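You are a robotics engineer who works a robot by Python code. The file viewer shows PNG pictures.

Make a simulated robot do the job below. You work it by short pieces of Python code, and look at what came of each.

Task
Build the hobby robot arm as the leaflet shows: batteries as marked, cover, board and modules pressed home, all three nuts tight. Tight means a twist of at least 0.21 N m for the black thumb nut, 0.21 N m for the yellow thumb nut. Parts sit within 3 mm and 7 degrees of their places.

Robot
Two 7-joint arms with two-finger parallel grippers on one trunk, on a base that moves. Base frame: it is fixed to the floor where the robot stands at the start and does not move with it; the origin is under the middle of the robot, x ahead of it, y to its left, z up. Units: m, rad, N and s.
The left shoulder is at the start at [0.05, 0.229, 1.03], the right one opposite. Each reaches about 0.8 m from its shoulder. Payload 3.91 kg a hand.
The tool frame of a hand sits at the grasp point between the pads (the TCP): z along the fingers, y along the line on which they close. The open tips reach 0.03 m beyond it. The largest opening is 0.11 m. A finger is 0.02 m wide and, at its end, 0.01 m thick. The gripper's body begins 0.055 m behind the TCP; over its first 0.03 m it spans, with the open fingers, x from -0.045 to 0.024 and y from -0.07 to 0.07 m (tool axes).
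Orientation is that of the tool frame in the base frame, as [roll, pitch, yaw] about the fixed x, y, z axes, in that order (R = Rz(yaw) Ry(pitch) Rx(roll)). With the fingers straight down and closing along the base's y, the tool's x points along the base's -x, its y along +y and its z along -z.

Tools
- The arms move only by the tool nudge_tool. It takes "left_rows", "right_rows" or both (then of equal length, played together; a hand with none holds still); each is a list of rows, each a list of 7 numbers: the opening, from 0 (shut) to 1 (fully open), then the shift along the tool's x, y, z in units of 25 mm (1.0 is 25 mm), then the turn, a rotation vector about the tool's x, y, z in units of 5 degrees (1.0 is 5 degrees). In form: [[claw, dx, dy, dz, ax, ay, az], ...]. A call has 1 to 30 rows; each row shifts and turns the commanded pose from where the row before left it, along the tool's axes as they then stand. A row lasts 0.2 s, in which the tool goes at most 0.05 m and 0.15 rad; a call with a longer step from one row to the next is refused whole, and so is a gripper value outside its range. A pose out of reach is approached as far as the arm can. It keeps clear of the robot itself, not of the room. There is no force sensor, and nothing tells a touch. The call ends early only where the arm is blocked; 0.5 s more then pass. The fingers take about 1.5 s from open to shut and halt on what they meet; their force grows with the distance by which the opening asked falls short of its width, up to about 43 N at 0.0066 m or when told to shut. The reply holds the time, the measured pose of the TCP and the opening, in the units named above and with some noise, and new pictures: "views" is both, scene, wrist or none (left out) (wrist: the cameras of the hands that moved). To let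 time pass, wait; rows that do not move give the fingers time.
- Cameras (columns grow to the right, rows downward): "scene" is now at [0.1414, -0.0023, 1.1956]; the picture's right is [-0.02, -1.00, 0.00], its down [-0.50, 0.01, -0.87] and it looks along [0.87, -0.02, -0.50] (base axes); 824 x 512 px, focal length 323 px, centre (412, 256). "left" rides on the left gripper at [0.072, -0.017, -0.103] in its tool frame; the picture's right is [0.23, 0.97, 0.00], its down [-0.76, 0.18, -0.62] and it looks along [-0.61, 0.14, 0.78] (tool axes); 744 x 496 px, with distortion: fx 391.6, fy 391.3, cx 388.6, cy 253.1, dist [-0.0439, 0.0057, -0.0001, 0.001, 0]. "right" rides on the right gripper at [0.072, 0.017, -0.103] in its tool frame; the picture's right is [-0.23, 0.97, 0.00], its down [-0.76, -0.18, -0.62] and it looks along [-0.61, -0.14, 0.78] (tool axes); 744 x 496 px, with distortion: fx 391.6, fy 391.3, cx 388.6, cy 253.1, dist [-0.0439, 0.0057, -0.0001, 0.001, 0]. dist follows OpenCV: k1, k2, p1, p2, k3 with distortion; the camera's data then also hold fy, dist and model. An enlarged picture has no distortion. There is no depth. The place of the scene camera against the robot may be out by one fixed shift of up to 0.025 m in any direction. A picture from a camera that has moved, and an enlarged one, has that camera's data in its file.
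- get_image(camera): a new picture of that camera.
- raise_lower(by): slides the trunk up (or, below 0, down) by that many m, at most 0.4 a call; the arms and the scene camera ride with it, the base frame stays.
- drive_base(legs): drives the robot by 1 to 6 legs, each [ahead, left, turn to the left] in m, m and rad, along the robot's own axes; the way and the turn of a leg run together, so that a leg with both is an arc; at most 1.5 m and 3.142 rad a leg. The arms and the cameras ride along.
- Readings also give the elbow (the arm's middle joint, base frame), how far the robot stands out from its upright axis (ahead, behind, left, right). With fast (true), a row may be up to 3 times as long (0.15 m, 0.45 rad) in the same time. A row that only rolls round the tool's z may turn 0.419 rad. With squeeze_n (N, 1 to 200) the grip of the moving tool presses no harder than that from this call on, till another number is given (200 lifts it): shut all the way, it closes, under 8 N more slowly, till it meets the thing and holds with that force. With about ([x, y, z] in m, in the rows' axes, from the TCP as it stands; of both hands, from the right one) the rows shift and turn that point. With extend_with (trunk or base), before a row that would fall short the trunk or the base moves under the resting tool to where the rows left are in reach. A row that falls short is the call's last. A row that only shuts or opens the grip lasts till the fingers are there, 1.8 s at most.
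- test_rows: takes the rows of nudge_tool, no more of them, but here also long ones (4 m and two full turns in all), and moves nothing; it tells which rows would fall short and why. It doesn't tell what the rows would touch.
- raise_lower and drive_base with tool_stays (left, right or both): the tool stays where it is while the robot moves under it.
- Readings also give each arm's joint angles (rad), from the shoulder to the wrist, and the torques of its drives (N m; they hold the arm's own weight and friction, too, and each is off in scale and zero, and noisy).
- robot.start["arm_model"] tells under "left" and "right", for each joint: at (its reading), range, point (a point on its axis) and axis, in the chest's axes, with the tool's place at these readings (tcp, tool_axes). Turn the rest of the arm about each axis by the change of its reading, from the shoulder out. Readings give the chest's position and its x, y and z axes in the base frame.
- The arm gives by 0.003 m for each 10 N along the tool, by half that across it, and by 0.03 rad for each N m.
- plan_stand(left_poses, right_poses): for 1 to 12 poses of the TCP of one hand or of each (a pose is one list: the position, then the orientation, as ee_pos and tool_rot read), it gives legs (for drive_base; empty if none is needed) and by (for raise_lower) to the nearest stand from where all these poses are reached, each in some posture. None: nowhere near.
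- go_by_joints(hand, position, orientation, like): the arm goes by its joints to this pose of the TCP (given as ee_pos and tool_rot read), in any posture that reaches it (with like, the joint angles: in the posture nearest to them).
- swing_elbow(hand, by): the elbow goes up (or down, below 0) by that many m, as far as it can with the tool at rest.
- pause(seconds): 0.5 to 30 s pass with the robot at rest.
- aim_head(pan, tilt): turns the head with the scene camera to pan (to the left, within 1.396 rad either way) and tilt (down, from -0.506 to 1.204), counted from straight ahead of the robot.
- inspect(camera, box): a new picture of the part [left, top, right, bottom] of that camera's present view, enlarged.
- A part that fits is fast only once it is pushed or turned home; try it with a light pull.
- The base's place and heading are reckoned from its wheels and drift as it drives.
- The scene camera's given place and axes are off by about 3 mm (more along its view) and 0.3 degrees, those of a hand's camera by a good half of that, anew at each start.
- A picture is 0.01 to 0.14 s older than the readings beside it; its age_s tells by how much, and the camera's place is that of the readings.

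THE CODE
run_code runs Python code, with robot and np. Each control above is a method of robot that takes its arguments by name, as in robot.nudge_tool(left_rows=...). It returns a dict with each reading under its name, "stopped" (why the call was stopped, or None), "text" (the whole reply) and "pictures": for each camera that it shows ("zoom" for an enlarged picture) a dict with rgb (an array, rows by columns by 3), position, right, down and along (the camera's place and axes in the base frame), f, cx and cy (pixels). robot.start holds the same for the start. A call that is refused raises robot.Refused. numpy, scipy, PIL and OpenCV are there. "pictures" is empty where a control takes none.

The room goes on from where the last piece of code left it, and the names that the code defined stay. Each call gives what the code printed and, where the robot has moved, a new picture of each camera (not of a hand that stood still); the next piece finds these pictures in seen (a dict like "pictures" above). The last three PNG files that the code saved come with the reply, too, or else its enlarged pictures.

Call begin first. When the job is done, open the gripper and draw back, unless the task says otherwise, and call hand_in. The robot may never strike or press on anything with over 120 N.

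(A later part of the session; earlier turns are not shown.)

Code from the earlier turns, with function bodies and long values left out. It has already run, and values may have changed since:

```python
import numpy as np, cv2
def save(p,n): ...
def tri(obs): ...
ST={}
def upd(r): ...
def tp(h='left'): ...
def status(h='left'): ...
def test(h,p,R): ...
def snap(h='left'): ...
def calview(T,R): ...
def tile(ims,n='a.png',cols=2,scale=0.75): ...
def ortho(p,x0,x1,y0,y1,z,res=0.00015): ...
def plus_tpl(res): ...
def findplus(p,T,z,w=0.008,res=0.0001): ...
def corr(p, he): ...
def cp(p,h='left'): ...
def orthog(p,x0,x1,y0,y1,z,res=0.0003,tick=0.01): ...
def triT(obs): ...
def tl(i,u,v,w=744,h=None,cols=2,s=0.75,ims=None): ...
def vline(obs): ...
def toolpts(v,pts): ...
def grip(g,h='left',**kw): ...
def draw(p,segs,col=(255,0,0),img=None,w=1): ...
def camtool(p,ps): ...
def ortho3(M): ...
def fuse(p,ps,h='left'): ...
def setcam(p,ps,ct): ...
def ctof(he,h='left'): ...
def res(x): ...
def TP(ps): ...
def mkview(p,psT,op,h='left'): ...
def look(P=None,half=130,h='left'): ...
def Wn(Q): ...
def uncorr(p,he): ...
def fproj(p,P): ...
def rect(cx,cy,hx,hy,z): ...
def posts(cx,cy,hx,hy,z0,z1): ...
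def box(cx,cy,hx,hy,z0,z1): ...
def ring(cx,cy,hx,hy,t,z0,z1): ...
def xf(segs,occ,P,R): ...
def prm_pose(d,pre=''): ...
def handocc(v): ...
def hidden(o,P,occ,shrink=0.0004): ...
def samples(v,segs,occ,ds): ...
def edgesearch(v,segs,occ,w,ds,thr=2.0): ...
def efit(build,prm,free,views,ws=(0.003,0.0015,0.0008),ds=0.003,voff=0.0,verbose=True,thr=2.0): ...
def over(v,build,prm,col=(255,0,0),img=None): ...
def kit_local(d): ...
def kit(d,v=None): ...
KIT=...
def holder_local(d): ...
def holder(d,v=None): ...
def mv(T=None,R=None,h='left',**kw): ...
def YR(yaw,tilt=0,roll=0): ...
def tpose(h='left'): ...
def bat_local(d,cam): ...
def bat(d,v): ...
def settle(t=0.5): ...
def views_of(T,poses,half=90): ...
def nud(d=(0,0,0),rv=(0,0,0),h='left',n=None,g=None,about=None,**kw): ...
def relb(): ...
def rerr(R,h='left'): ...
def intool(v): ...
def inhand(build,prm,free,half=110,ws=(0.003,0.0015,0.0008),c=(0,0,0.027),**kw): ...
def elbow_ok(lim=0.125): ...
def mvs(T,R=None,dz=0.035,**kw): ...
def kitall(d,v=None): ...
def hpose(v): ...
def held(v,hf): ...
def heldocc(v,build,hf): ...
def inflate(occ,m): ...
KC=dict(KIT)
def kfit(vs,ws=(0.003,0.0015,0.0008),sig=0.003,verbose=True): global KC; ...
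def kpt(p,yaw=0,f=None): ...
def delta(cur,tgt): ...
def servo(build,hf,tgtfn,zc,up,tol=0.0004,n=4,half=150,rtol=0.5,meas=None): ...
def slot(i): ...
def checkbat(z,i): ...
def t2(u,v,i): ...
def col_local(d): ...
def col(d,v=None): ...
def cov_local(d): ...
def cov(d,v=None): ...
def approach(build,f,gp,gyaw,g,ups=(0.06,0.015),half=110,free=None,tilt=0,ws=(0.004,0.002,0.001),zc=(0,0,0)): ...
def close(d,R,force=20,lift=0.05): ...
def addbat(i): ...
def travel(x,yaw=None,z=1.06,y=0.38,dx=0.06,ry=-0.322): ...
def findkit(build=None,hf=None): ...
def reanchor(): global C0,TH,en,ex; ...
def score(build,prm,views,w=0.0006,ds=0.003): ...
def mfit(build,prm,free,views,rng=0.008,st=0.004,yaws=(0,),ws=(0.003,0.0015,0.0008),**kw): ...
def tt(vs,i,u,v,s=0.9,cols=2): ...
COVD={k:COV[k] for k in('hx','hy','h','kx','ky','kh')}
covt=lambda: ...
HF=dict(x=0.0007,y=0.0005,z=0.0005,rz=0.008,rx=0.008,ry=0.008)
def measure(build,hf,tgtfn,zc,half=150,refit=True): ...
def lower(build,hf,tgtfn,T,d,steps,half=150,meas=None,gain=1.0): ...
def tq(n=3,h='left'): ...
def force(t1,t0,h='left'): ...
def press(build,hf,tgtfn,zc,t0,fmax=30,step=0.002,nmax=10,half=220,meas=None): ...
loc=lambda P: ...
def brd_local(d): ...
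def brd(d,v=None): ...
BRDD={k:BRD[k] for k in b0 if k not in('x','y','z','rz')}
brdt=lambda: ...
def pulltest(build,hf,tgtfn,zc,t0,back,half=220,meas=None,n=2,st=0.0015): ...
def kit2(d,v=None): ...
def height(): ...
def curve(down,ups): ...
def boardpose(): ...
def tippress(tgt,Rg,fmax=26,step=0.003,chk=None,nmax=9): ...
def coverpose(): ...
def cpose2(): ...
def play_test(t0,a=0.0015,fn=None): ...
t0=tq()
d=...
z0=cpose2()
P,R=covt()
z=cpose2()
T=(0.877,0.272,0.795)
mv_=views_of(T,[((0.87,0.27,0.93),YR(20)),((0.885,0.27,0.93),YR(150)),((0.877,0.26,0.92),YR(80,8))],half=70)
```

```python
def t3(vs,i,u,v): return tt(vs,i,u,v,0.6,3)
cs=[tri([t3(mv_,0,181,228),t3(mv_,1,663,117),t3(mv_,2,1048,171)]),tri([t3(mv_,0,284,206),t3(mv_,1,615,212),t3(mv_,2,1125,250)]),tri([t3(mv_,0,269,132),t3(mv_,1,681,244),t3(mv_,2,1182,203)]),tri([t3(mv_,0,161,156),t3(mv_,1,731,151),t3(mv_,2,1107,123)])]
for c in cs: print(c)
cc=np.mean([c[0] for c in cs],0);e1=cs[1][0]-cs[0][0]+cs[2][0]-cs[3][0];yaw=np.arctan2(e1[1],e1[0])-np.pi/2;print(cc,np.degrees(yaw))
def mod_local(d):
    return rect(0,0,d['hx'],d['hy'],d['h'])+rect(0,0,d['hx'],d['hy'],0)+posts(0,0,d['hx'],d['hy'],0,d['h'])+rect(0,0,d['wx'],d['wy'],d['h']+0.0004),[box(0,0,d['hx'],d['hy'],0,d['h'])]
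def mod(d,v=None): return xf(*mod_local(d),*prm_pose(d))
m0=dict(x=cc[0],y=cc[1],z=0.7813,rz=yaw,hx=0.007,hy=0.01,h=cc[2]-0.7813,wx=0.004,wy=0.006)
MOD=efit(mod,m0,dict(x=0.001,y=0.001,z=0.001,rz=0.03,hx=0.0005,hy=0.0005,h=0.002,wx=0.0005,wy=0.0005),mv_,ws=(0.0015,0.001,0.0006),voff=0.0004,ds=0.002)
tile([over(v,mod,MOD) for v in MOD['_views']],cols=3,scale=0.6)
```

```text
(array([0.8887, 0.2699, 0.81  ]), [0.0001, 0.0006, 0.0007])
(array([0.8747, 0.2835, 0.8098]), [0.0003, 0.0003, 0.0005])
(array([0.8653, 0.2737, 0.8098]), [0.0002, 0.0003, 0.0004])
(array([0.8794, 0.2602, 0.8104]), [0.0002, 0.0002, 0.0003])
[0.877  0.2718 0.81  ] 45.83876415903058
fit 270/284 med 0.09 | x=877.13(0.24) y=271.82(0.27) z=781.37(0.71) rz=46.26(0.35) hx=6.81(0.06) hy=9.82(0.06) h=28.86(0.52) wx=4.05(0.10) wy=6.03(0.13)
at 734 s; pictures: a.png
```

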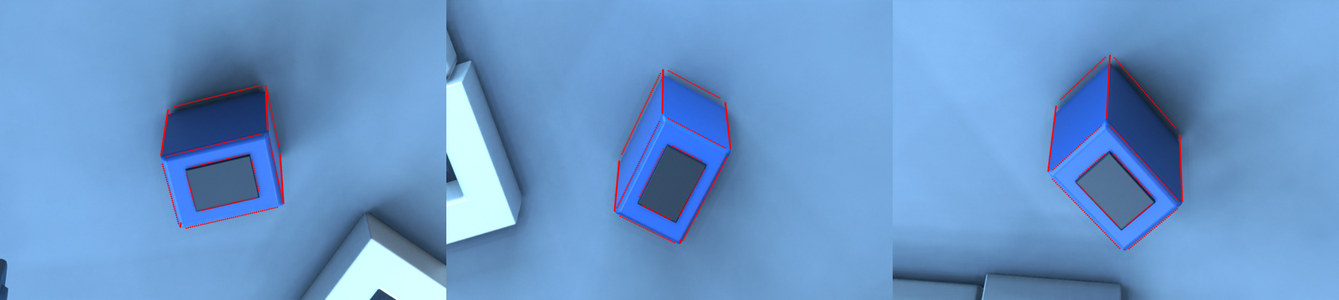

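```python
def mod_local(d):
    return rect(0,0,d['hx'],d['hy'],d['h'])+rect(0,0,d['hx'],d['hy'],0.002)+posts(0,0,d['hx'],d['hy'],0.002,d['h'])+rect(0,0,d['wx'],d['wy'],d['h']+0.0004),[box(0,0,d['hx'],d['hy'],0,d['h'])]
MODD={k:MOD[k] for k in('hx','hy','h','wx','wy')}
REF={}
def setref(build,prm,free=None,occ=()):
    REF.clear();REF.update(build=build,prm=dict(prm),free=free or dict(x=0.002,y=0.002,z=0.001,rz=0.01),occ=list(occ))
def rpt(p,yaw=0): return kpt(p,yaw,REF['prm'])
def measr(build,hf,tgtfn,zc,half=150,ws=(0.002,0.001,0.0007)):
    z=look(zc,half);vs=[z,z['full']];s=''
    if build:
        iv=[intool(v) for v in vs]
        Ph,Rh=hpose(z);ro=xf([],REF['build'](REF['prm'],z)[1],-Rh.T@Ph,Rh.T)[1]
        for v in iv: v['occ']=inflate(ro,0.001)
        g=efit(build,hf,HF,iv,ws=(0.0015,0.001,0.0007),verbose=False,ds=0.002);z['held']=g
        s='| slip %s %s (%d/%d)'%(((prm_pose(g)[0]-prm_pose(hf)[0])*1000).round(1),np.degrees([g[k]-hf[k] for k in('rx','ry','rz')]).round(1),g['_in'],g['_n'])
    for v in vs: v['occ']=(inflate(heldocc(v,build,hf),0.001) if build else [])+xf([],REF['occ'],*prm_pose(KC))[1]
    f=efit(REF['build'],REF['prm'],REF['free'],vs,ws=ws,verbose=False,ds=0.002);REF['prm'].update({k:f[k] for k in REF['free']})
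    if not build:
        print('ref %d/%d'%(f['_in'],f['_n']),(prm_pose(f)[0]*1000).round(1),round(np.degrees(f['rz']),2));return z
    cur=held(z,hf);d,rv=delta(cur,tgtfn())
    print('ref %d/%d'%(f['_in'],f['_n']),(prm_pose(f)[0]*1000).round(1),round(np.degrees(f['rz']),2),'| to go',(d*1000).round(2),rv.round(1),s)
    return z,cur,d,rv
def ovr(z): return over(z,REF['build'],REF['prm'])
MODS=[]
def boardref():
    P,R=brdt();setref(brd,dict(BRDD,x=P[0],y=P[1],z=P[2]+0.0015,rz=KC['rz'],extra=[box(i*0.029,BRDD['sy'],0.0075,0.0105,0,0.034) for i in MODS]),occ=ring(KIT['fx'],KIT['fy'],KIT['fhx'],KIT['fhy'],0.003,0,0.008))
def modpick(f,gyaw=90,g=0.24):
    f,d,R,ims=approach(mod,f,(0,0,0.0465),gyaw,g,ups=(0.05,0.02),half=80,ws=(0.002,0.001,0.0007),zc=(0,0,0.02))
    close(d,R,force=25,lift=0.08)
    h,v=inhand(mod,dict(MODD,x=0,y=0,z=-0.0465,rz=-np.pi/2),dict(x=0.001,y=0.0005,z=0.0006,rz=0.01,rx=0.01,ry=0.01),half=80,c=(0,0,0.025),ws=(0.0015,0.001,0.0007),ds=0.002)
    assert 0.011<ST['left_opening']<0.016
    return h,[ims[-1],over(v,mod,h)]
def modhover(i,h):
    travel(0.48,yaw=90,y=0.40,z=1.06)
    T=kpt((KIT['fx']+i*0.029,KIT['fy']-0.012,0.003))[0]
    mvs(T+[0,0.02,0.0465+0.10],YR(90.8));findkit(mod,h);boardref()
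    tg=lambda: rpt((i*BRDD['sp'],BRDD['sy'],0.003))
    T=tg()[0];mvs(T+[0,0,0.0465+0.035],YR(90.8));settle()
    return tg,T,servo(mod,h,tg,T+[-i*0.01,0.005,0.01],0.014,half=150,rtol=0.6,meas=measr)
hm,ims=modpick(MOD)
tg,T,(z,cur,d,rv)=modhover(1,hm)
tile(ims+[ovr(z)],cols=3,scale=0.6);status()
```

```text
fit 59/59 med 0.06 | x=876.84(0.33) y=270.90(0.21) z=781.17(0.86) rz=46.19(0.60)
fit 59/59 med 0.06 | x=876.45(0.36) y=271.52(0.24) z=781.35(0.81) rz=46.02(0.59)
opening 0.013 0.013 [0.8782 0.2703 0.9073]
fit 27/32 med 0.13 | x=0.92(0.33) y=-0.07(0.21) z=-46.39(0.56) rz=-89.94(0.54) rx=0.02(0.45) ry=0.05(0.46)
travel q [0.869, 2.016, -1.182, 1.422, 1.897, -1.365, 0.799]
drive None dt 2.1 [ 0.4763 -0.3206  0.    ] 0.19957479924646537
fit 283/367 med 0.16 | x=425.96(0.05) y=431.89(0.06) z=803.87(0.13) rz=0.91(0.03)
ref 339/386 [480.7 390.6 802.9] 0.83 | to go [ -1.41  -0.59 -37.99] [ 0.1  0.  -0.1] | slip [-0.   0.1  0. ] [-0.2  0.1 -0. ] (49/64)
ref 283/316 [480.5 390.4 802.9] 0.86 | to go [  0.29   0.03 -15.22] [-0.3 -0.3 -0.2] | slip [-0.1  0.  -0. ] [-0.1 -0.  -0. ] (44/66)
left T [0.5093 0.3774 0.8672] yaw 91.05 z [-0.0037  0.0049 -1.    ] open 0.013 q [0.853, 1.827, -1.723, 1.393, 1.99, -0.792, 0.764] clear (array([0.203, 0.131, 0.171]), array([0.376, 0.204, 1.261])) chest 1.2241
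at 759 s; pictures: scene, right, left, a.png
```

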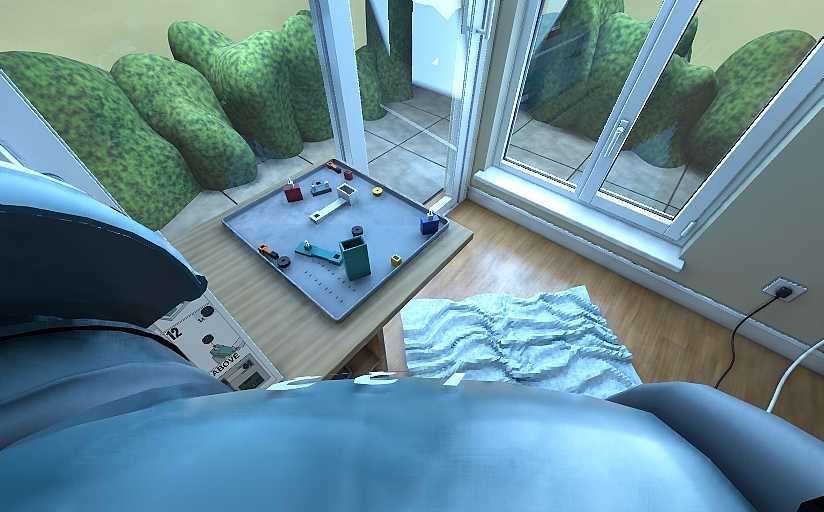

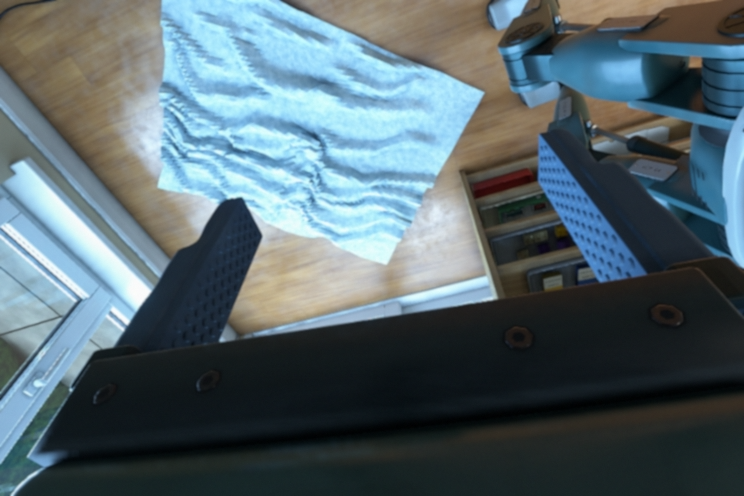

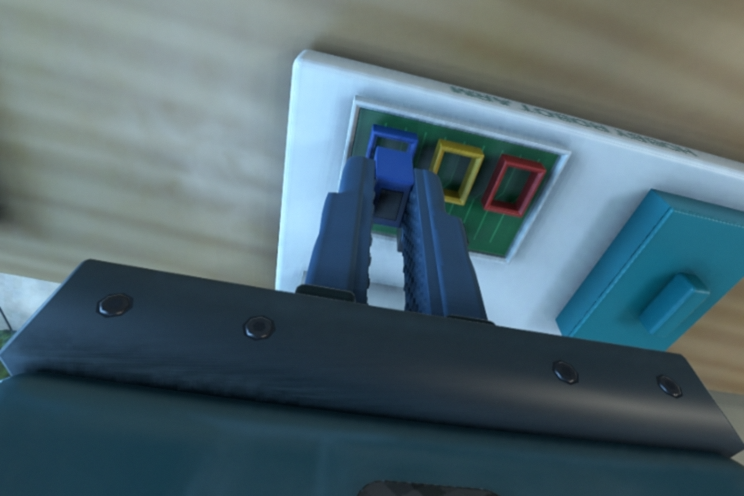

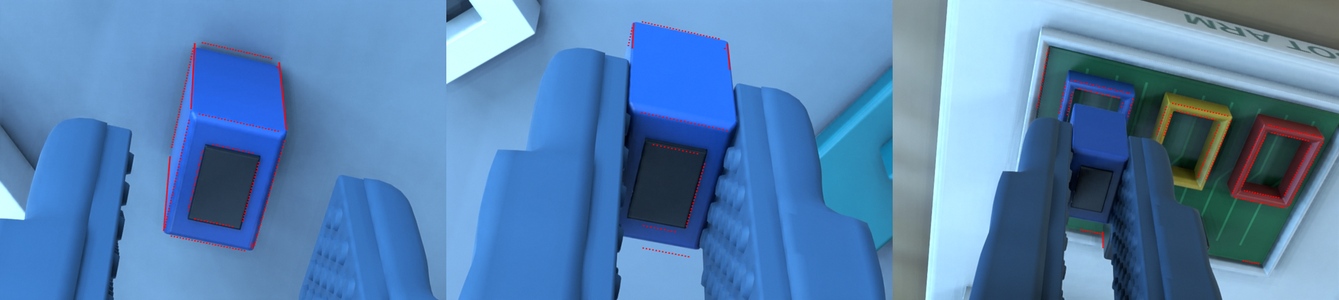

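```python
def mod_local(d):
    return rect(0,0,d['hx'],d['hy'],d['h'])+rect(0,0,d['hx'],d['hy'],d['zb'])+posts(0,0,d['hx'],d['hy'],d['zb'],d['h'])+rect(0,0,d['wx'],d['wy'],d['h']+0.0004),[box(0,0,d['hx'],d['hy'],d['zb'],d['h'])]
M2=efit(mod,dict(MOD,zb=0.005),dict(x=0.0003,y=0.0003,zb=0.001),MOD['_views'],ws=(0.0006,0.0004),ds=0.002)
MODD['zb']=M2['zb']
hm,v=inhand(mod,dict(MODD,x=0,y=0,z=-0.0465,rz=-np.pi/2),dict(x=0.001,y=0.0005,z=0.0006,rz=0.01,rx=0.005,ry=0.005),half=80,c=(0,0,0.025),ws=(0.001,0.0007,0.0005),ds=0.002)
tile([over(M2['_views'][2],mod,M2),over(v,mod,hm)],scale=0.8)
```

```text
fit 266/266 med 0.05 | x=877.13(0.05) y=271.83(0.05) zb=4.41(0.34)
fit 31/32 med 0.07 | x=0.01(0.31) y=-0.14(0.19) z=-46.53(0.53) rz=-89.93(0.54) rx=-0.00(0.27) ry=-0.02(0.27)
at 759 s; pictures: a.png
```

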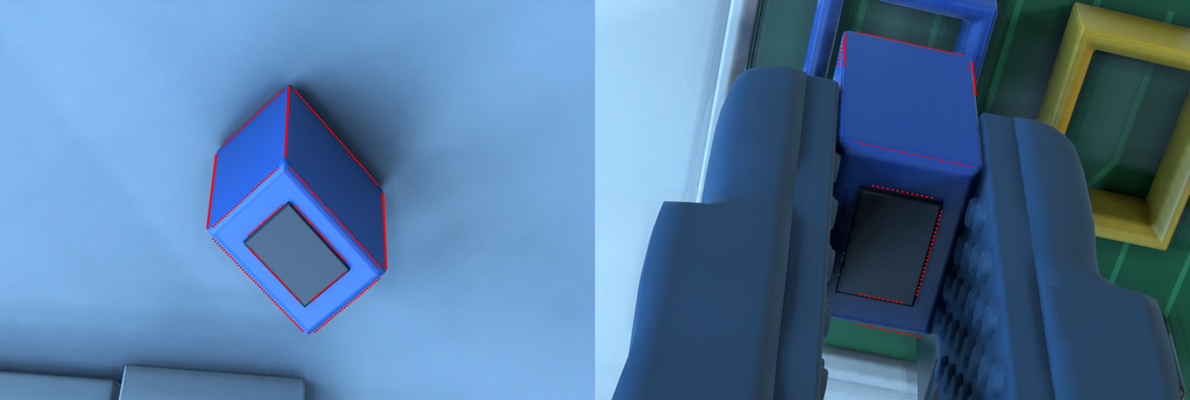

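```python
zc=T+[-0.01,0.005,0.01]
z,cur,d,rv=servo(mod,hm,tg,zc,0.012,half=150,rtol=0.6,meas=measr)
t0=tq()
zs,d=lower(mod,hm,tg,zc,d,(0.008,0.004),meas=measr)
z,tot=press(mod,hm,tg,zc,t0,fmax=16,step=0.002,nmax=8,half=150,meas=measr);save(z,'a.png')
```

```text
ref 283/318 [480.5 390.4 802.9] 0.86 | to go [  0.21   0.92 -15.06] [-0.3 -0.2 -0.2] | slip [-0.1  0.  -0. ] [-0.1 -0.1  0.1] (52/64)
ref 261/294 [481.  389.7 803.1] 0.71 | to go [ -0.5    0.84 -11.2 ] [ 0.1  0.1 -0.2] | slip [-0.1 -0.1 -0. ] [-0.1 -0.1  0.1] (52/64)
ref 268/302 [480.4 390.3 802.6] 0.67 | to go [  0.13   0.02 -12.28] [0.1 0.1 0.2] | slip [-0.1 -0.   0. ] [-0.1 -0.1  0.1] (50/64)
ref 262/290 [480.6 390.2 802.3] 0.6 | to go [-0.32 -0.33 -7.89] [0.1 0.  0.2] | slip [-0.1 -0.1 -0. ] [-0.1 -0.1  0.1] (52/64)
ref 308/350 [481.4 391.  803.1] 0.69 | to go [ 0.32  0.32 -5.  ] [0.1 0.1 0.2] | slip [ 0.1 -0.1 -0. ] [ 0.1 -0.1  0.1] (51/64)
pushed 2.0 F [ 0.3 -1.3  4.7] None ref 238/262 [480.8 390.4 803.4] 0.59 | to go [ 0.28  0.29 -4.41] [0.1 0.1 0.1] | slip [ 0.1 -0.1  0. ] [ 0.  -0.1  0.1] (47/64)
pushed 4.0 F [ 0.3 -1.5  5.6] None ref 238/254 [480.8 390.  803. ] 0.6 | to go [ 0.29  0.29 -3.28] [0.1 0.1 0.1] | slip [ 0.  -0.1 -0. ] [-0.  -0.1  0.1] (40/52)
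pushed 6.0 F [-0.2 -1.5  5.9] None ref 258/305 [481.5 390.5 803.5] 0.67 | to go [ 0.3   0.26 -1.11] [0.  0.2 0.2] | slip [ 0. -0. -0.] [-0.  -0.1  0. ] (40/48)
pushed 8.0 F [ 0.  -1.1  6.2] None ref 232/243 [480.8 389.9 803.1] 0.63 | to go [0.32 0.27 0.56] [0.1 0.2 0.1] | slip [-0. -0. -0.] [-0.  -0.1  0.1] (36/44)
pushed 10.0 F [ 0.3 -1.5  9.6] None ref 247/277 [481.1 390.3 803.3] 0.71 | to go [0.32 0.27 1.13] [-0.   0.2  0.2] | slip [-0. -0. -0.] [-0.  -0.1  0.1] (35/44)
pushed 12.0 F [ 0.2 -2.  12.7] None ref 229/243 [481.  390.3 803.3] 0.65 | to go [0.3  0.21 1.2 ] [-0.   0.2  0.1] | slip [ 0. -0. -0.] [-0.  -0.1  0.1] (35/44)
pushed 14.0 F [ 0.6 -2.3 16.3] None ref 229/243 [481.  390.4 803.2] 0.61 | to go [0.3  0.19 1.31] [-0.1  0.2 -0. ] | slip [-0. -0. -0.] [-0.  -0.1  0.1] (36/44)
at 775 s; pictures: scene, left, a.png
```

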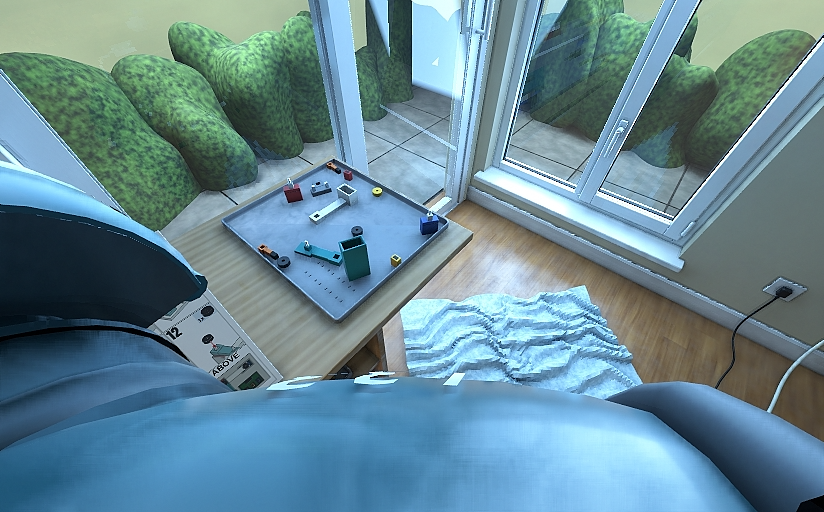

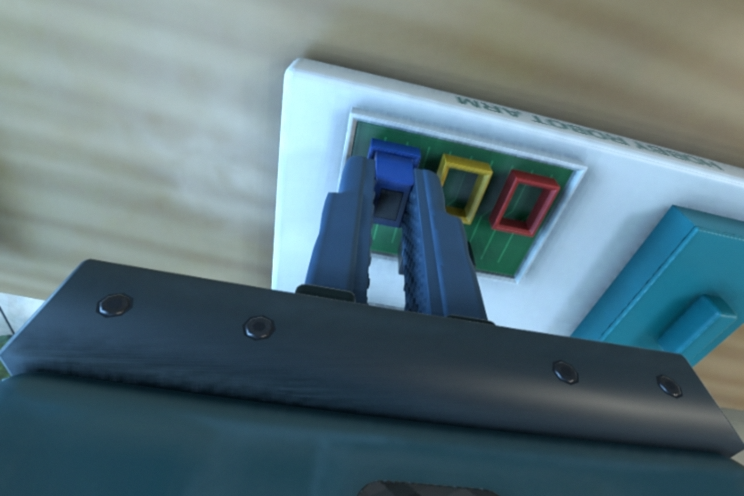

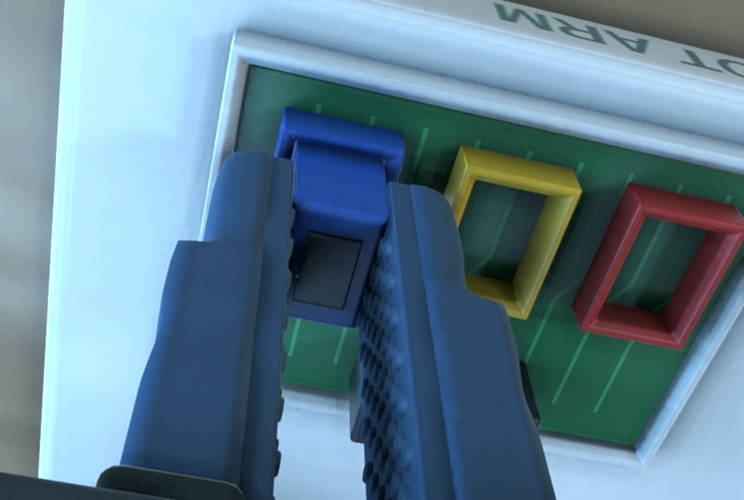

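```python
def modfinish(i,back):
    nud((0,0,back));grip(0.18);settle();nud((0,0,0.028),n=2);grip(0.0);MODS.append(i);settle()
    z=measr(None,None,None,T+[0,0.005,0.01],150)
    P,R=rpt((i*BRDD['sp'],BRDD['sy'],0.0018+0.0289+0.031))
    tippress(P,YR(90.8),fmax=16);nud((0,0,0.02));grip(0.6);settle()
    REF['prm']['extra']=[box(k*0.029,BRDD['sy'],0.0075,0.0105,0,0.032) for k in MODS]
    z=measr(None,None,None,T+[-i*0.02,0.005,0.01],130)
    for k in MODS:
        P,R=rpt((k*BRDD['sp'],BRDD['sy'],0.0018));z['occ']=xf([],ring(k*BRDD['sp'],BRDD['sy'],0.0097,0.0127,0.002,0,0.0124),*prm_pose(REF['prm']))[1]
        f=efit(mod,dict(MODD,x=P[0],y=P[1],z=P[2],rz=REF['prm']['rz']),dict(x=0.0005,y=0.0003,z=0.003,rz=0.01),[z],ws=(0.0015,0.001,0.0006),ds=0.002,verbose=False);print('module',k,(prm_pose(f)[0]-P)*1000,f['_in'],f['_n'])
    KC['extra'].append(box(KIT['fx']+i*0.029,KIT['fy']-0.012,0.008,0.011,0,0.033))
    mvs((0.44,0.41,0.98),YR(90));findkit();reanchor();return z
z=modfinish(1,0.004)
travel(0.62,yaw=90)
mvs((0.80,0.30,1.04),YR(80));mvs((0.908,0.075,1.02),YR(90));mvs((0.908,0.065,0.95),YR(90));settle()
v=look((0.908,0.063,0.80),110)
MY=mfit(mod,dict(MODD,x=0.908,y=0.063,z=0.7813,rz=0.0),dict(x=0.003,y=0.003,z=0.0007,rz=0.05),[v],rng=0.004,ds=0.002)
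tile([z,over(v,mod,MY)],scale=0.8);status()
```

```text
ref 339/402 [480.9 390.6 802.7] 0.72
3.0 [0.6 0.4 1.5] 864.1 | 6.0 [ 0.4 -0.1  6.4] 864.1 | 9.0 [ 0.5 -1.  13.2] 864.0 | 12.0 [ 0.3 -2.2 19.3] 863.8 | 
ref 477/592 [481.4 390.1 803.2] 0.68
module 1 [-0.2465 -0.1186 -0.1811] 80 82
fit 274/332 med 0.14 | x=426.58(0.05) y=432.27(0.06) z=803.09(0.11) rz=0.96(0.03)
robot at [ 0.4726 -0.3193  0.    ] 0.19806898704858644
travel q [0.756, 2.1, -1.169, 1.522, 1.977, -1.276, 0.817]
drive None dt 1.9 [ 0.6232 -0.3226  0.    ] 0.20006898704858644
swing 0.111 -> [0.147 0.147 0.341] [1.096, 1.349, -1.096, 2.15, 1.496, -1.632, 2.145]
score 1.0
fit 86/89 med 0.05 | x=903.92(0.09) y=65.14(0.20) z=781.35(0.65) rz=-0.72(0.52)
left T [0.9098 0.066  0.9492] yaw 89.99 z [ 0.0046  0.004  -1.    ] open 0.0663 q [0.953, 1.309, -1.178, 2.133, 1.326, -1.473, 2.173] clear (array([0.13 , 0.13 , 0.344]), array([0.65 , 0.219, 1.173])) chest 1.2233
at 807 s; pictures: scene, right, left, a.png
```

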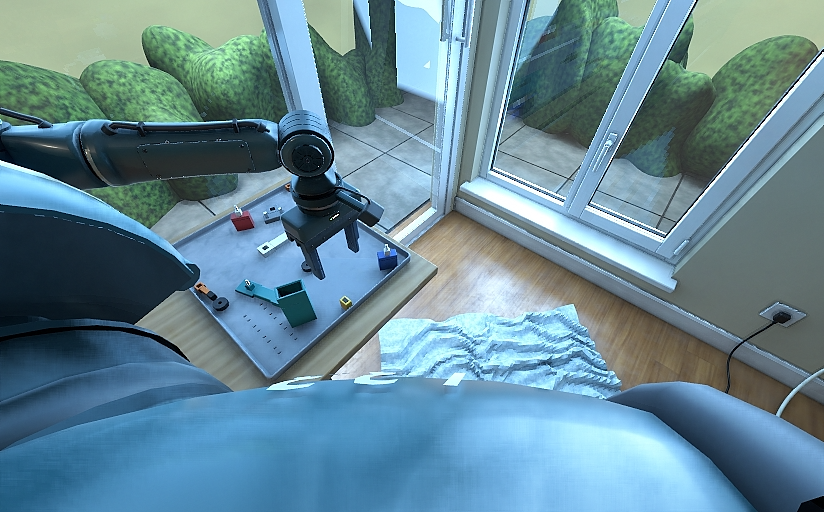

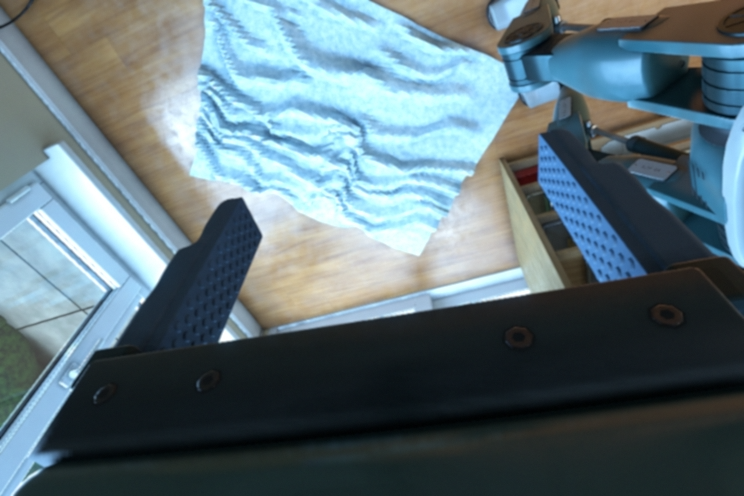

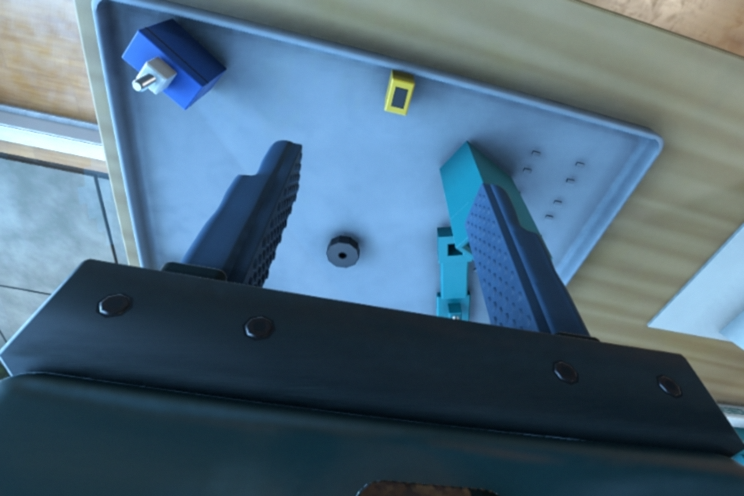

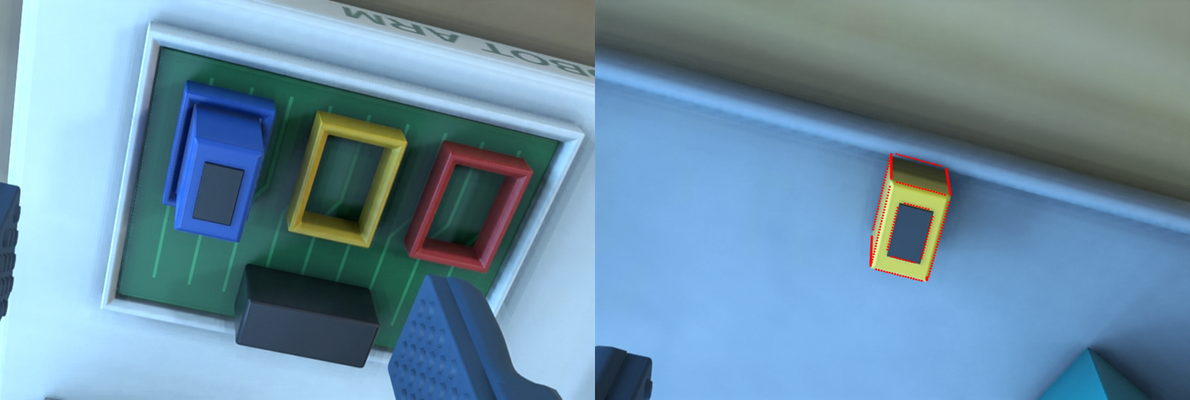

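```python
def modpick(f,gyaw=90,g=0.24,ups=(0.05,0.02)):
    f,d,R,ims=approach(mod,f,(0,0,0.0465),gyaw,g,ups=ups,half=80,ws=(0.002,0.001,0.0007),zc=(0,0,0.02))
    close(d,R,force=25,lift=0.08)
    h,v=inhand(mod,dict(MODD,x=0,y=0,z=-0.0465,rz=-np.radians(gyaw)),dict(x=0.001,y=0.0005,z=0.0006,rz=0.01,rx=0.005,ry=0.005),half=80,c=(0,0,0.025),ws=(0.0012,0.0008,0.0006),ds=0.002)
    assert 0.011<ST['left_opening']<0.021
    return h,[ims[-1],over(v,mod,h)]
def modhover(i,h,yaw=90):
    travel(0.48,yaw=max(yaw,30),y=0.40,z=1.06)
    T=kpt((KIT['fx']+i*0.029,KIT['fy']-0.012,0.003))[0]
    mvs(T+[0,0.02,0.0465+0.10],YR(max(yaw,50)));findkit(mod,h);boardref()
    tg=lambda: rpt((i*BRDD['sp'],BRDD['sy'],0.0018))
    T=tg()[0];mvs(T+[0,0,0.0465+0.04],YR(yaw+0.8));settle()
    return tg,T,servo(mod,h,tg,T+[-i*0.01,0.005,0.01],0.015,half=150,rtol=0.6,meas=measr)
mvs((0.904,0.065,0.96),YR(0));upd(robot.swing_elbow(hand='left',by=0.05))
hm,ims=modpick(MY,0,0.28,ups=(0.06,0.025))
tg,T,(z,cur,d,rv)=modhover(0,hm,0)
tile(ims+[ovr(z)],cols=3,scale=0.6);status()
```

```text
fit 54/56 med 0.07 | x=903.27(0.32) y=63.96(0.11) z=781.35(0.83) rz=0.21(0.85)
fit 54/56 med 0.08 | x=902.34(0.36) y=63.40(0.12) z=781.05(0.77) rz=0.20(0.86)
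opening 0.0188 0.0188 [0.9028 0.065  0.9086]
fit 34/40 med 0.12 | x=-0.53(0.30) y=-0.35(0.21) z=-46.76(0.54) rz=-0.03(0.54) rx=0.04(0.27) ry=0.02(0.26)
travel q [1.464, 1.948, -1.445, 1.41, 1.606, -1.6, -0.213]
drive None dt 1.8 [ 0.4805 -0.3231  0.    ] 0.20606898704858645
fit 247/315 med 0.10 | x=422.64(0.05) y=433.99(0.06) z=803.67(0.10) rz=0.71(0.04)
swing 0.123 -> [0.198 0.134 0.174] [1.239, 1.958, -1.92, 1.419, 1.836, -0.951, -0.833]
ref 401/464 [478.2 392.3 803.5] 0.74 | to go [  0.11   0.53 -40.2 ] [-0.1 -0.1  0.1] | slip [-0.1 -0.2 -0.3] [ 0.  -0.2 -0. ] (60/82)
swing 0.124 -> [0.211 0.133 0.175] [0.813, 1.862, -1.763, 1.375, 2.103, -0.752, -0.934]
ref 320/371 [478.3 392.1 803.9] 0.7 | to go [ -0.17  -0.74 -14.63] [-0.1 -0.1 -0.1] | slip [-0.2 -0.1 -0.3] [ 0.  -0.1  0. ] (69/82)
ref 288/336 [478.4 392.8 803.9] 0.58 | to go [  0.82   0.53 -15.07] [-0.1  0.  -0.2] | slip [-0.2 -0.2 -0.3] [ 0.  -0.1  0. ] (68/82)
ref 313/365 [478.4 392.4 803.9] 0.66 | to go [  0.09   0.19 -14.45] [0.3 0.2 0.3] | slip [-0.2 -0.2 -0.3] [ 0.  -0.1 -0. ] (69/82)
left T [0.4795 0.3815 0.8666] yaw 0.43 z [ 0.005  -0.0066 -1.    ] open 0.019 q [0.82, 1.864, -1.77, 1.374, 2.112, -0.754, -0.951] clear (array([0.211, 0.133, 0.175]), array([0.369, 0.199, 1.269])) chest 1.2235
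at 850 s; pictures: scene, right, left, a.png
```

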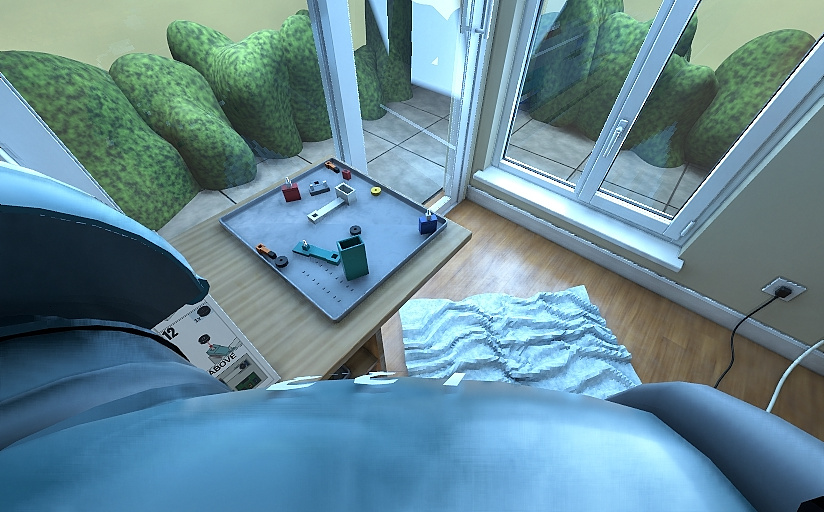

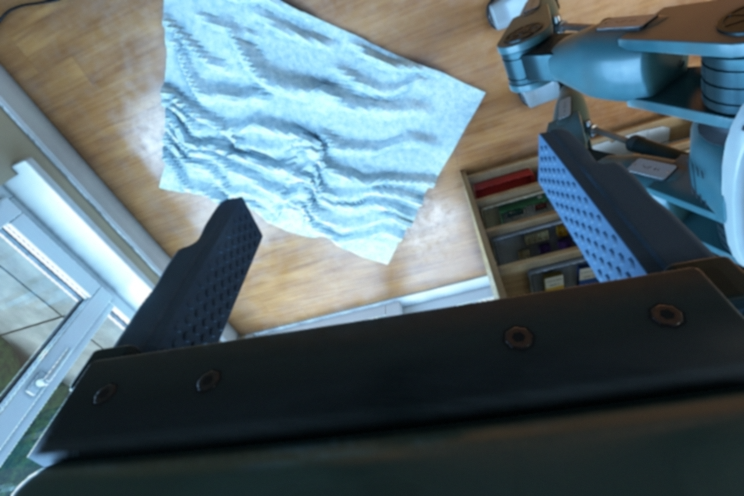

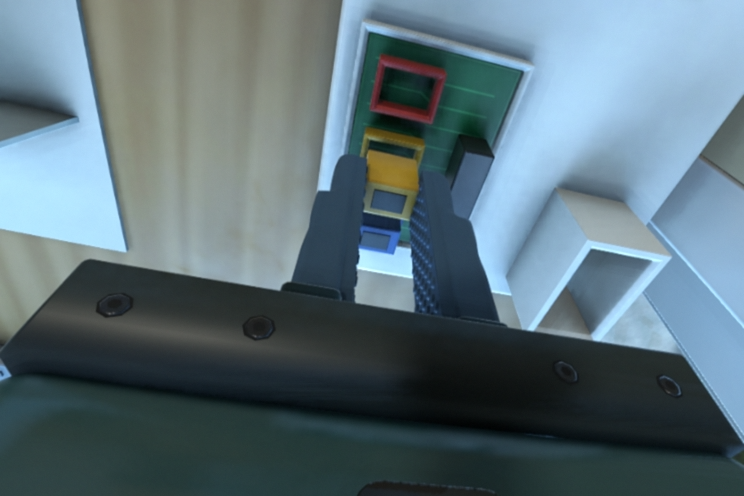

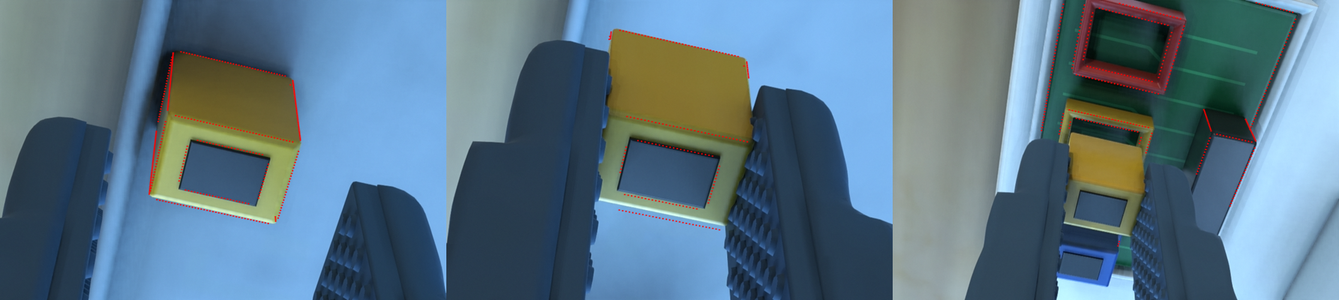

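```python
def refine_hand(build,h,half=80,c=(0,0,0.025),xs=(-0.001,0,0.001),zs=(0,)):
    P,R=tpose();v=intool(look(P+R@np.array(c),half));best=None
    for dx in xs:
        for dz in zs:
            f=efit(build,dict(h,x=h['x']+dx,z=h['z']+dz),dict(x=0.0007,y=0.0005,z=0.0008,rz=0.01,rx=0.005,ry=0.005),[v],ws=(0.0008,0.0006,0.0004),ds=0.0015,verbose=False);s=score(build,f,[v],0.0003,0.0015)
            if best is None or s>best[0]: best=(s,f)
    f=best[1];print('in hand',(prm_pose(f)[0]*1000).round(2),np.degrees([f['rx'],f['ry'],f['rz']]).round(1),round(best[0],2),f['_in'],f['_n']);return f,over(v,build,f)
hm,a=refine_hand(mod,hm)
zc=T+[0,0.005,0.01]
z,cur,d,rv=servo(mod,hm,tg,zc,0.013,half=150,rtol=0.6,meas=measr,n=3)
t0=tq()
zs,d=lower(mod,hm,tg,zc,d,(0.009,0.006),meas=measr)
z,tot=press(mod,hm,tg,zc,t0,fmax=14,step=0.0025,nmax=7,half=150,meas=measr);tile([a,z],scale=0.8)
```

```text
in hand [ -0.48  -0.35 -47.23] [ 0.  -0.  -0.1] 0.73 55 56
ref 312/365 [478.4 392.4 803.9] 0.67 | to go [  0.03   0.19 -13.95] [0.3 0.2 0.4] | slip [-0.  -0.1 -0.2] [ 0. -0. -0.] (68/82)
ref 309/362 [478.4 392.1 803. ] 0.59 | to go [-0.49 -0.68 -9.97] [0.3 0.2 0.2] | slip [-0.1 -0.1 -0.2] [-0. -0.  0.] (70/84)
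ref 290/328 [478.6 391.9 803.8] 0.65 | to go [ 1.1  -0.05 -7.  ] [0.  0.  0.3] | slip [-0.1 -0.1 -0.2] [0.  0.1 0. ] (72/82)
pushed 2.5 F [-1.3  0.   7.9] None ref 260/299 [479.3 392.6 804.2] 0.51 | to go [ 1.02 -0.13 -5.39] [0.1 0.1 0.1] | slip [-0.1 -0.1 -0.2] [-0.   0.1  0. ] (59/66)
pushed 5.0 F [-0.8  0.6  7.8] None ref 270/322 [478.2 391.7 803.6] 0.61 | to go [ 1.15 -0.05 -3.39] [0.  0.1 0.2] | slip [-0.1 -0.1 -0.2] [-0.   0.1  0. ] (49/58)
pushed 7.5 F [-0.6  0.7  8.2] None ref 283/331 [478.7 392.3 803.7] 0.62 | to go [ 1.15 -0.07 -1.54] [0.1 0.1 0.2] | slip [-0.1 -0.1 -0.2] [0.  0.1 0. ] (51/58)
pushed 10.0 F [-0.4 -0.5 13.9] None ref 288/345 [478.8 392.4 803.7] 0.67 | to go [ 1.15 -0.05 -1.41] [-0.   0.3  0.2] | slip [-0.1 -0.1 -0.1] [0.  0.1 0. ] (51/58)
pushed 12.5 F [ 0.4 -2.1 17.9] None ref 260/313 [478.8 392.6 804.1] 0.57 | to go [ 1.13 -0.06 -1.19] [0.  0.3 0.2] | slip [-0.1 -0.1 -0.2] [0.  0.1 0. ] (51/58)
at 861 s; pictures: scene, left, a.png
```

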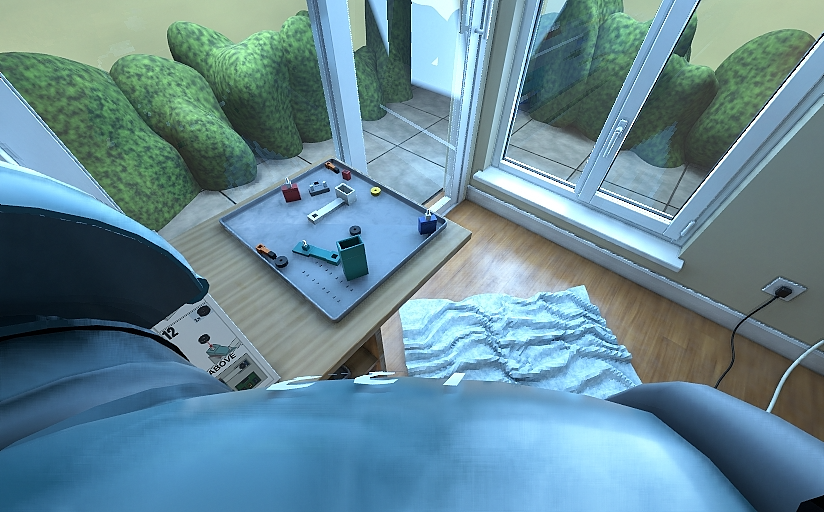

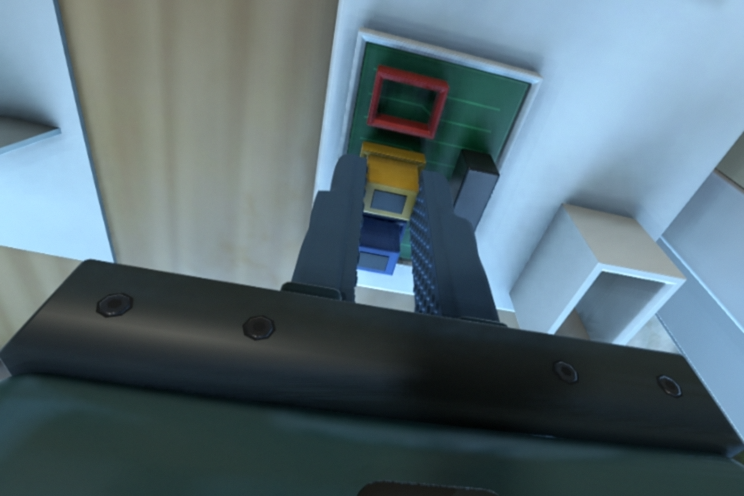

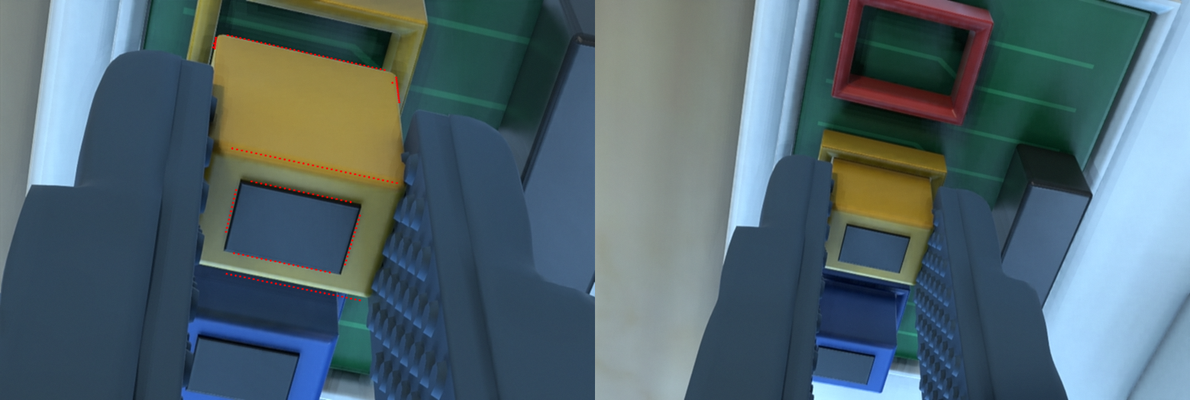

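```python
def modfinish(i,back,g=0.18):
    nud((0,0,back));grip(g);settle();nud((0,0,0.035),n=2);grip(0.0);MODS.append(i);mvs(tp(),YR(90.8));settle()
    REF['prm']['extra']=[box(k*0.029,BRDD['sy'],0.0075,0.0105,0,0.032) for k in MODS]
    z=measr(None,None,None,T+[0,0.005,0.01],150)
    P,R=rpt((i*BRDD['sp'],BRDD['sy'],0.0018+0.0289+0.031))
    tippress(P,YR(90.8),fmax=16);nud((0,0,0.02));grip(0.8);settle()
    z=measr(None,None,None,T+[-i*0.02,0.005,0.01],130)
    for k in MODS:
        P,R=rpt((k*BRDD['sp'],BRDD['sy'],0.0018));z['occ']=xf([],ring(k*BRDD['sp'],BRDD['sy'],0.0097,0.0127,0.002,0,0.0124),*prm_pose(REF['prm']))[1]
        f=efit(mod,dict(MODD,x=P[0],y=P[1],z=P[2],rz=REF['prm']['rz']),dict(x=0.0005,y=0.0003,z=0.003,rz=0.01),[z],ws=(0.0015,0.001,0.0006),ds=0.002,verbose=False);print('module',k,(prm_pose(f)[0]-P)*1000,f['_in'],f['_n'])
    KC['extra'].append(box(KIT['fx']+i*0.029,KIT['fy']-0.012,0.008,0.011,0,0.033))
    mvs((0.44,0.41,0.98),YR(90));findkit();reanchor();return z
z=modfinish(0,0.004,0.23)
travel(0.88,yaw=90)
mvs((1.05,0.38,0.97),YR(90));settle()
v=look((1.055,0.385,0.80),120)
tile([z,v,orthog(v,1.0,1.1,0.34,0.44,0.810,0.0002)],cols=3,scale=0.6);status()
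```

```text
ref 308/416 [477.9 392.6 801.8] 0.64
3.0 [-0.1  0.3 -0.7] 864.6 | 6.0 [-0.1 -0.4  4.6] 864.6 | 9.0 [ 0.1 -1.5  9.7] 864.6 | 12.0 [-1.1 -4.1 16.9] 864.4 | 
ref 445/592 [477.6 392.5 802. ] 0.66
module 1 [-0.221  -0.07   -0.2461] 80 82
module 0 [ 0.125  -0.1612 -0.0196] 72 82
fit 307/355 med 0.15 | x=423.41(0.05) y=434.61(0.07) z=803.06(0.11) rz=0.92(0.03)
robot at [ 0.4806 -0.324   0.    ] 0.20533515846901695
travel q [0.435, 2.164, -1.094, 1.503, 2.215, -1.122, 0.707]
drive None dt 2.4 [ 0.8769 -0.3234  0.    ] 0.20033515846901695
left T [1.0507 0.3803 0.97  ] yaw 89.78 z [-0.0036  0.004  -1.    ] open 0.0878 q [0.185, 1.775, -0.674, 1.358, 1.89, -1.155, 1.002] clear (array([0.322, 0.322, 0.489]), array([0.829, 0.214, 1.275])) chest 1.2225
at 891 s; pictures: scene, right, left, a.png
```

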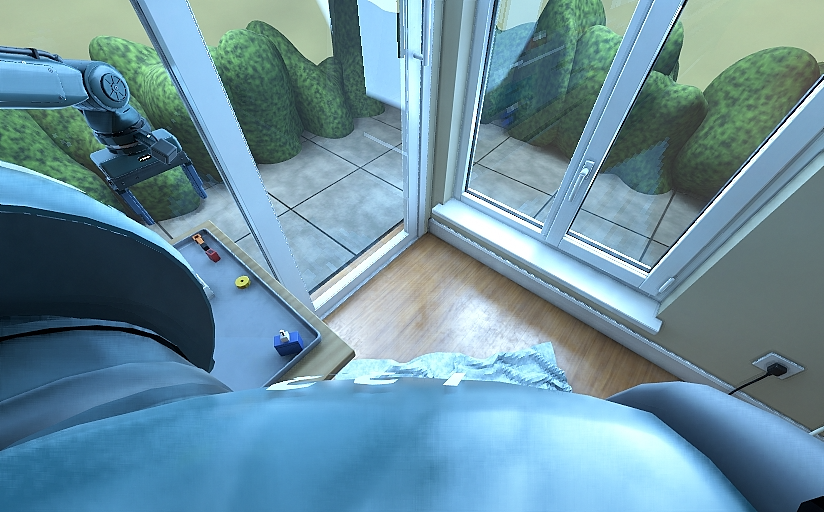

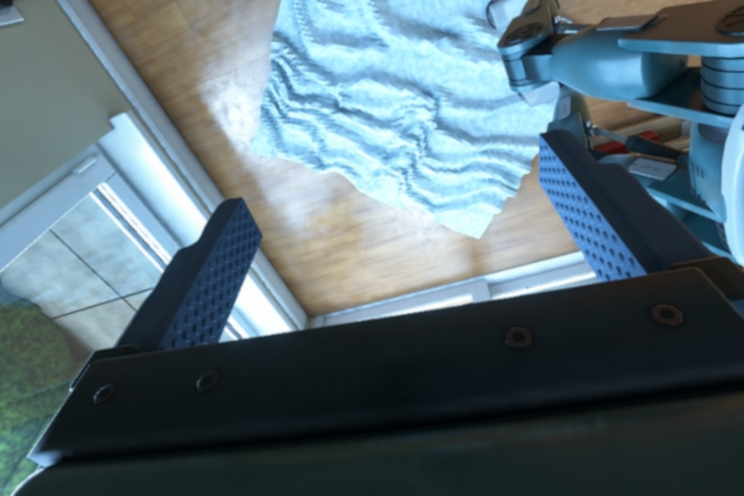

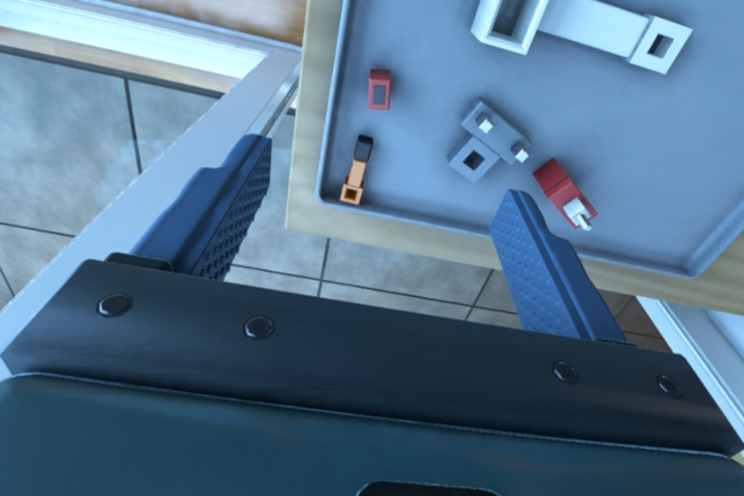

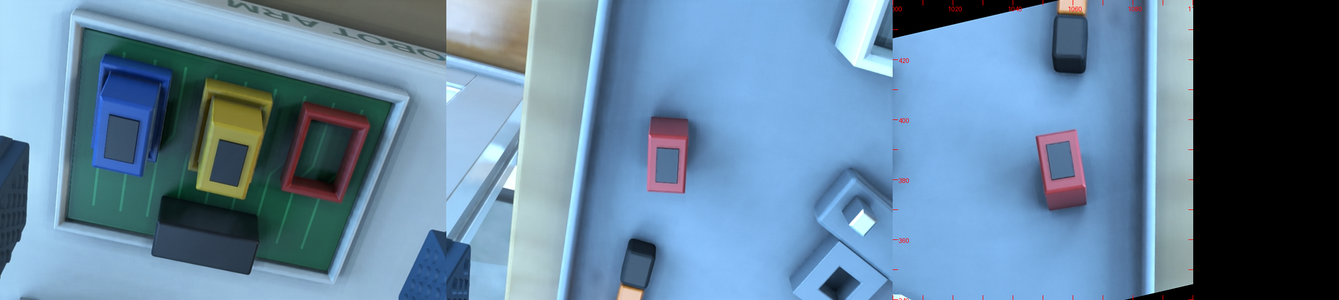

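```python
MR=mfit(mod,dict(MODD,x=1.055,y=0.3865,z=0.7813,rz=0.12),dict(x=0.002,y=0.002,z=0.0007,rz=0.05),[v],rng=0.0,ds=0.002)
hm,ims=modpick(MR,90,0.22)
tg,T,(z,cur,d,rv)=modhover(-1,hm,90)
hm,a=refine_hand(mod,hm)
zc=T+[0.01,0.005,0.01]
z,cur,d,rv=servo(mod,hm,tg,zc,0.013,half=150,rtol=0.6,meas=measr,n=3)
assert np.linalg.norm(d[:2])<0.001
t0=tq()
zs,d=lower(mod,hm,tg,zc,d,(0.009,0.006),meas=measr)
z,tot=press(mod,hm,tg,zc,t0,fmax=14,step=0.0025,nmax=7,half=150,meas=measr);tile([a,z],scale=0.8)
```

```text
score 1.0
fit 82/88 med 0.10 | x=1055.89(0.08) y=386.20(0.21) z=781.49(0.66) rz=8.87(0.55)
fit 56/56 med 0.06 | x=1056.70(0.14) y=385.37(0.34) z=781.61(0.86) rz=9.33(0.62)
fit 55/56 med 0.05 | x=1056.36(0.17) y=384.85(0.39) z=781.54(0.81) rz=9.56(0.62)
opening 0.0125 0.0125 [1.0554 0.3857 0.9084]
fit 29/32 med 0.05 | x=0.09(0.31) y=-0.22(0.18) z=-46.48(0.54) rz=-89.98(0.53) rx=-0.04(0.27) ry=0.04(0.27)
travel q [0.534, 2.094, -1.101, 1.408, 2.124, -1.201, 0.705]
drive None dt 2.6 [ 0.4843 -0.3179  0.    ] 0.20233515846901695
fit 314/417 med 0.20 | x=421.85(0.05) y=431.68(0.05) z=802.73(0.09) rz=0.94(0.03)
ref 322/382 [477.6 390.  802.6] 0.71 | to go [ -0.18   0.52 -41.43] [-0.3 -0.  -0.1] | slip [-0.3 -0.1 -0. ] [-0.1 -0.1  0.1] (46/64)
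ref 240/344 [476.9 390.6 802.2] 0.72 | to go [  0.63   0.98 -14.48] [-0.  -0.3 -0.1] | slip [-0.3  0.  -0. ] [-0. -0.  0.] (49/64)
ref 296/372 [477.3 390.3 802.9] 0.84 | to go [ -0.4   -1.17 -15.42] [0.1 0.3 0. ] | slip [-0.3 -0.  -0. ] [-0. -0.  0.] (48/64)
ref 276/336 [477.3 390.2 802.7] 0.72 | to go [  0.24   0.56 -15.22] [ 0.1 -0.2 -0. ] | slip [-0.3 -0.   0. ] [-0.  -0.1  0.1] (46/64)
in hand [ -0.25  -0.29 -46.31] [ -0.1   0.  -89.9] 0.79 38 42
ref 265/332 [477.3 390.2 802.7] 0.7 | to go [  0.16   0.9  -15.39] [ 0.1 -0.2 -0.1] | slip [-0.1 -0.   0. ] [-0.  -0.1  0.1] (46/64)
ref 222/317 [477.4 390.4 802.4] 0.73 | to go [ -0.01   0.57 -12.21] [ 0.1 -0.2 -0.1] | slip [-0.1 -0.   0. ] [-0.  -0.1  0.1] (47/64)
ref 271/332 [477.5 389.8 803.4] 0.7 | to go [ -0.09  -1.29 -13.53] [-0.2  0.2 -0.1] | slip [-0.1 -0.   0.1] [-0.  -0.1  0.1] (47/64)
Traceback (most recent call last):
  File "code92", line 8, in <module>
    assert np.linalg.norm(d[:2])<0.001
           ^^^^^^^^^^^^^^^^^^^^^^^^^^^
AssertionError
at 920 s; pictures: scene, right, left, 1807_zoom.png, 1811_zoom.png, 1815_zoom.png
```

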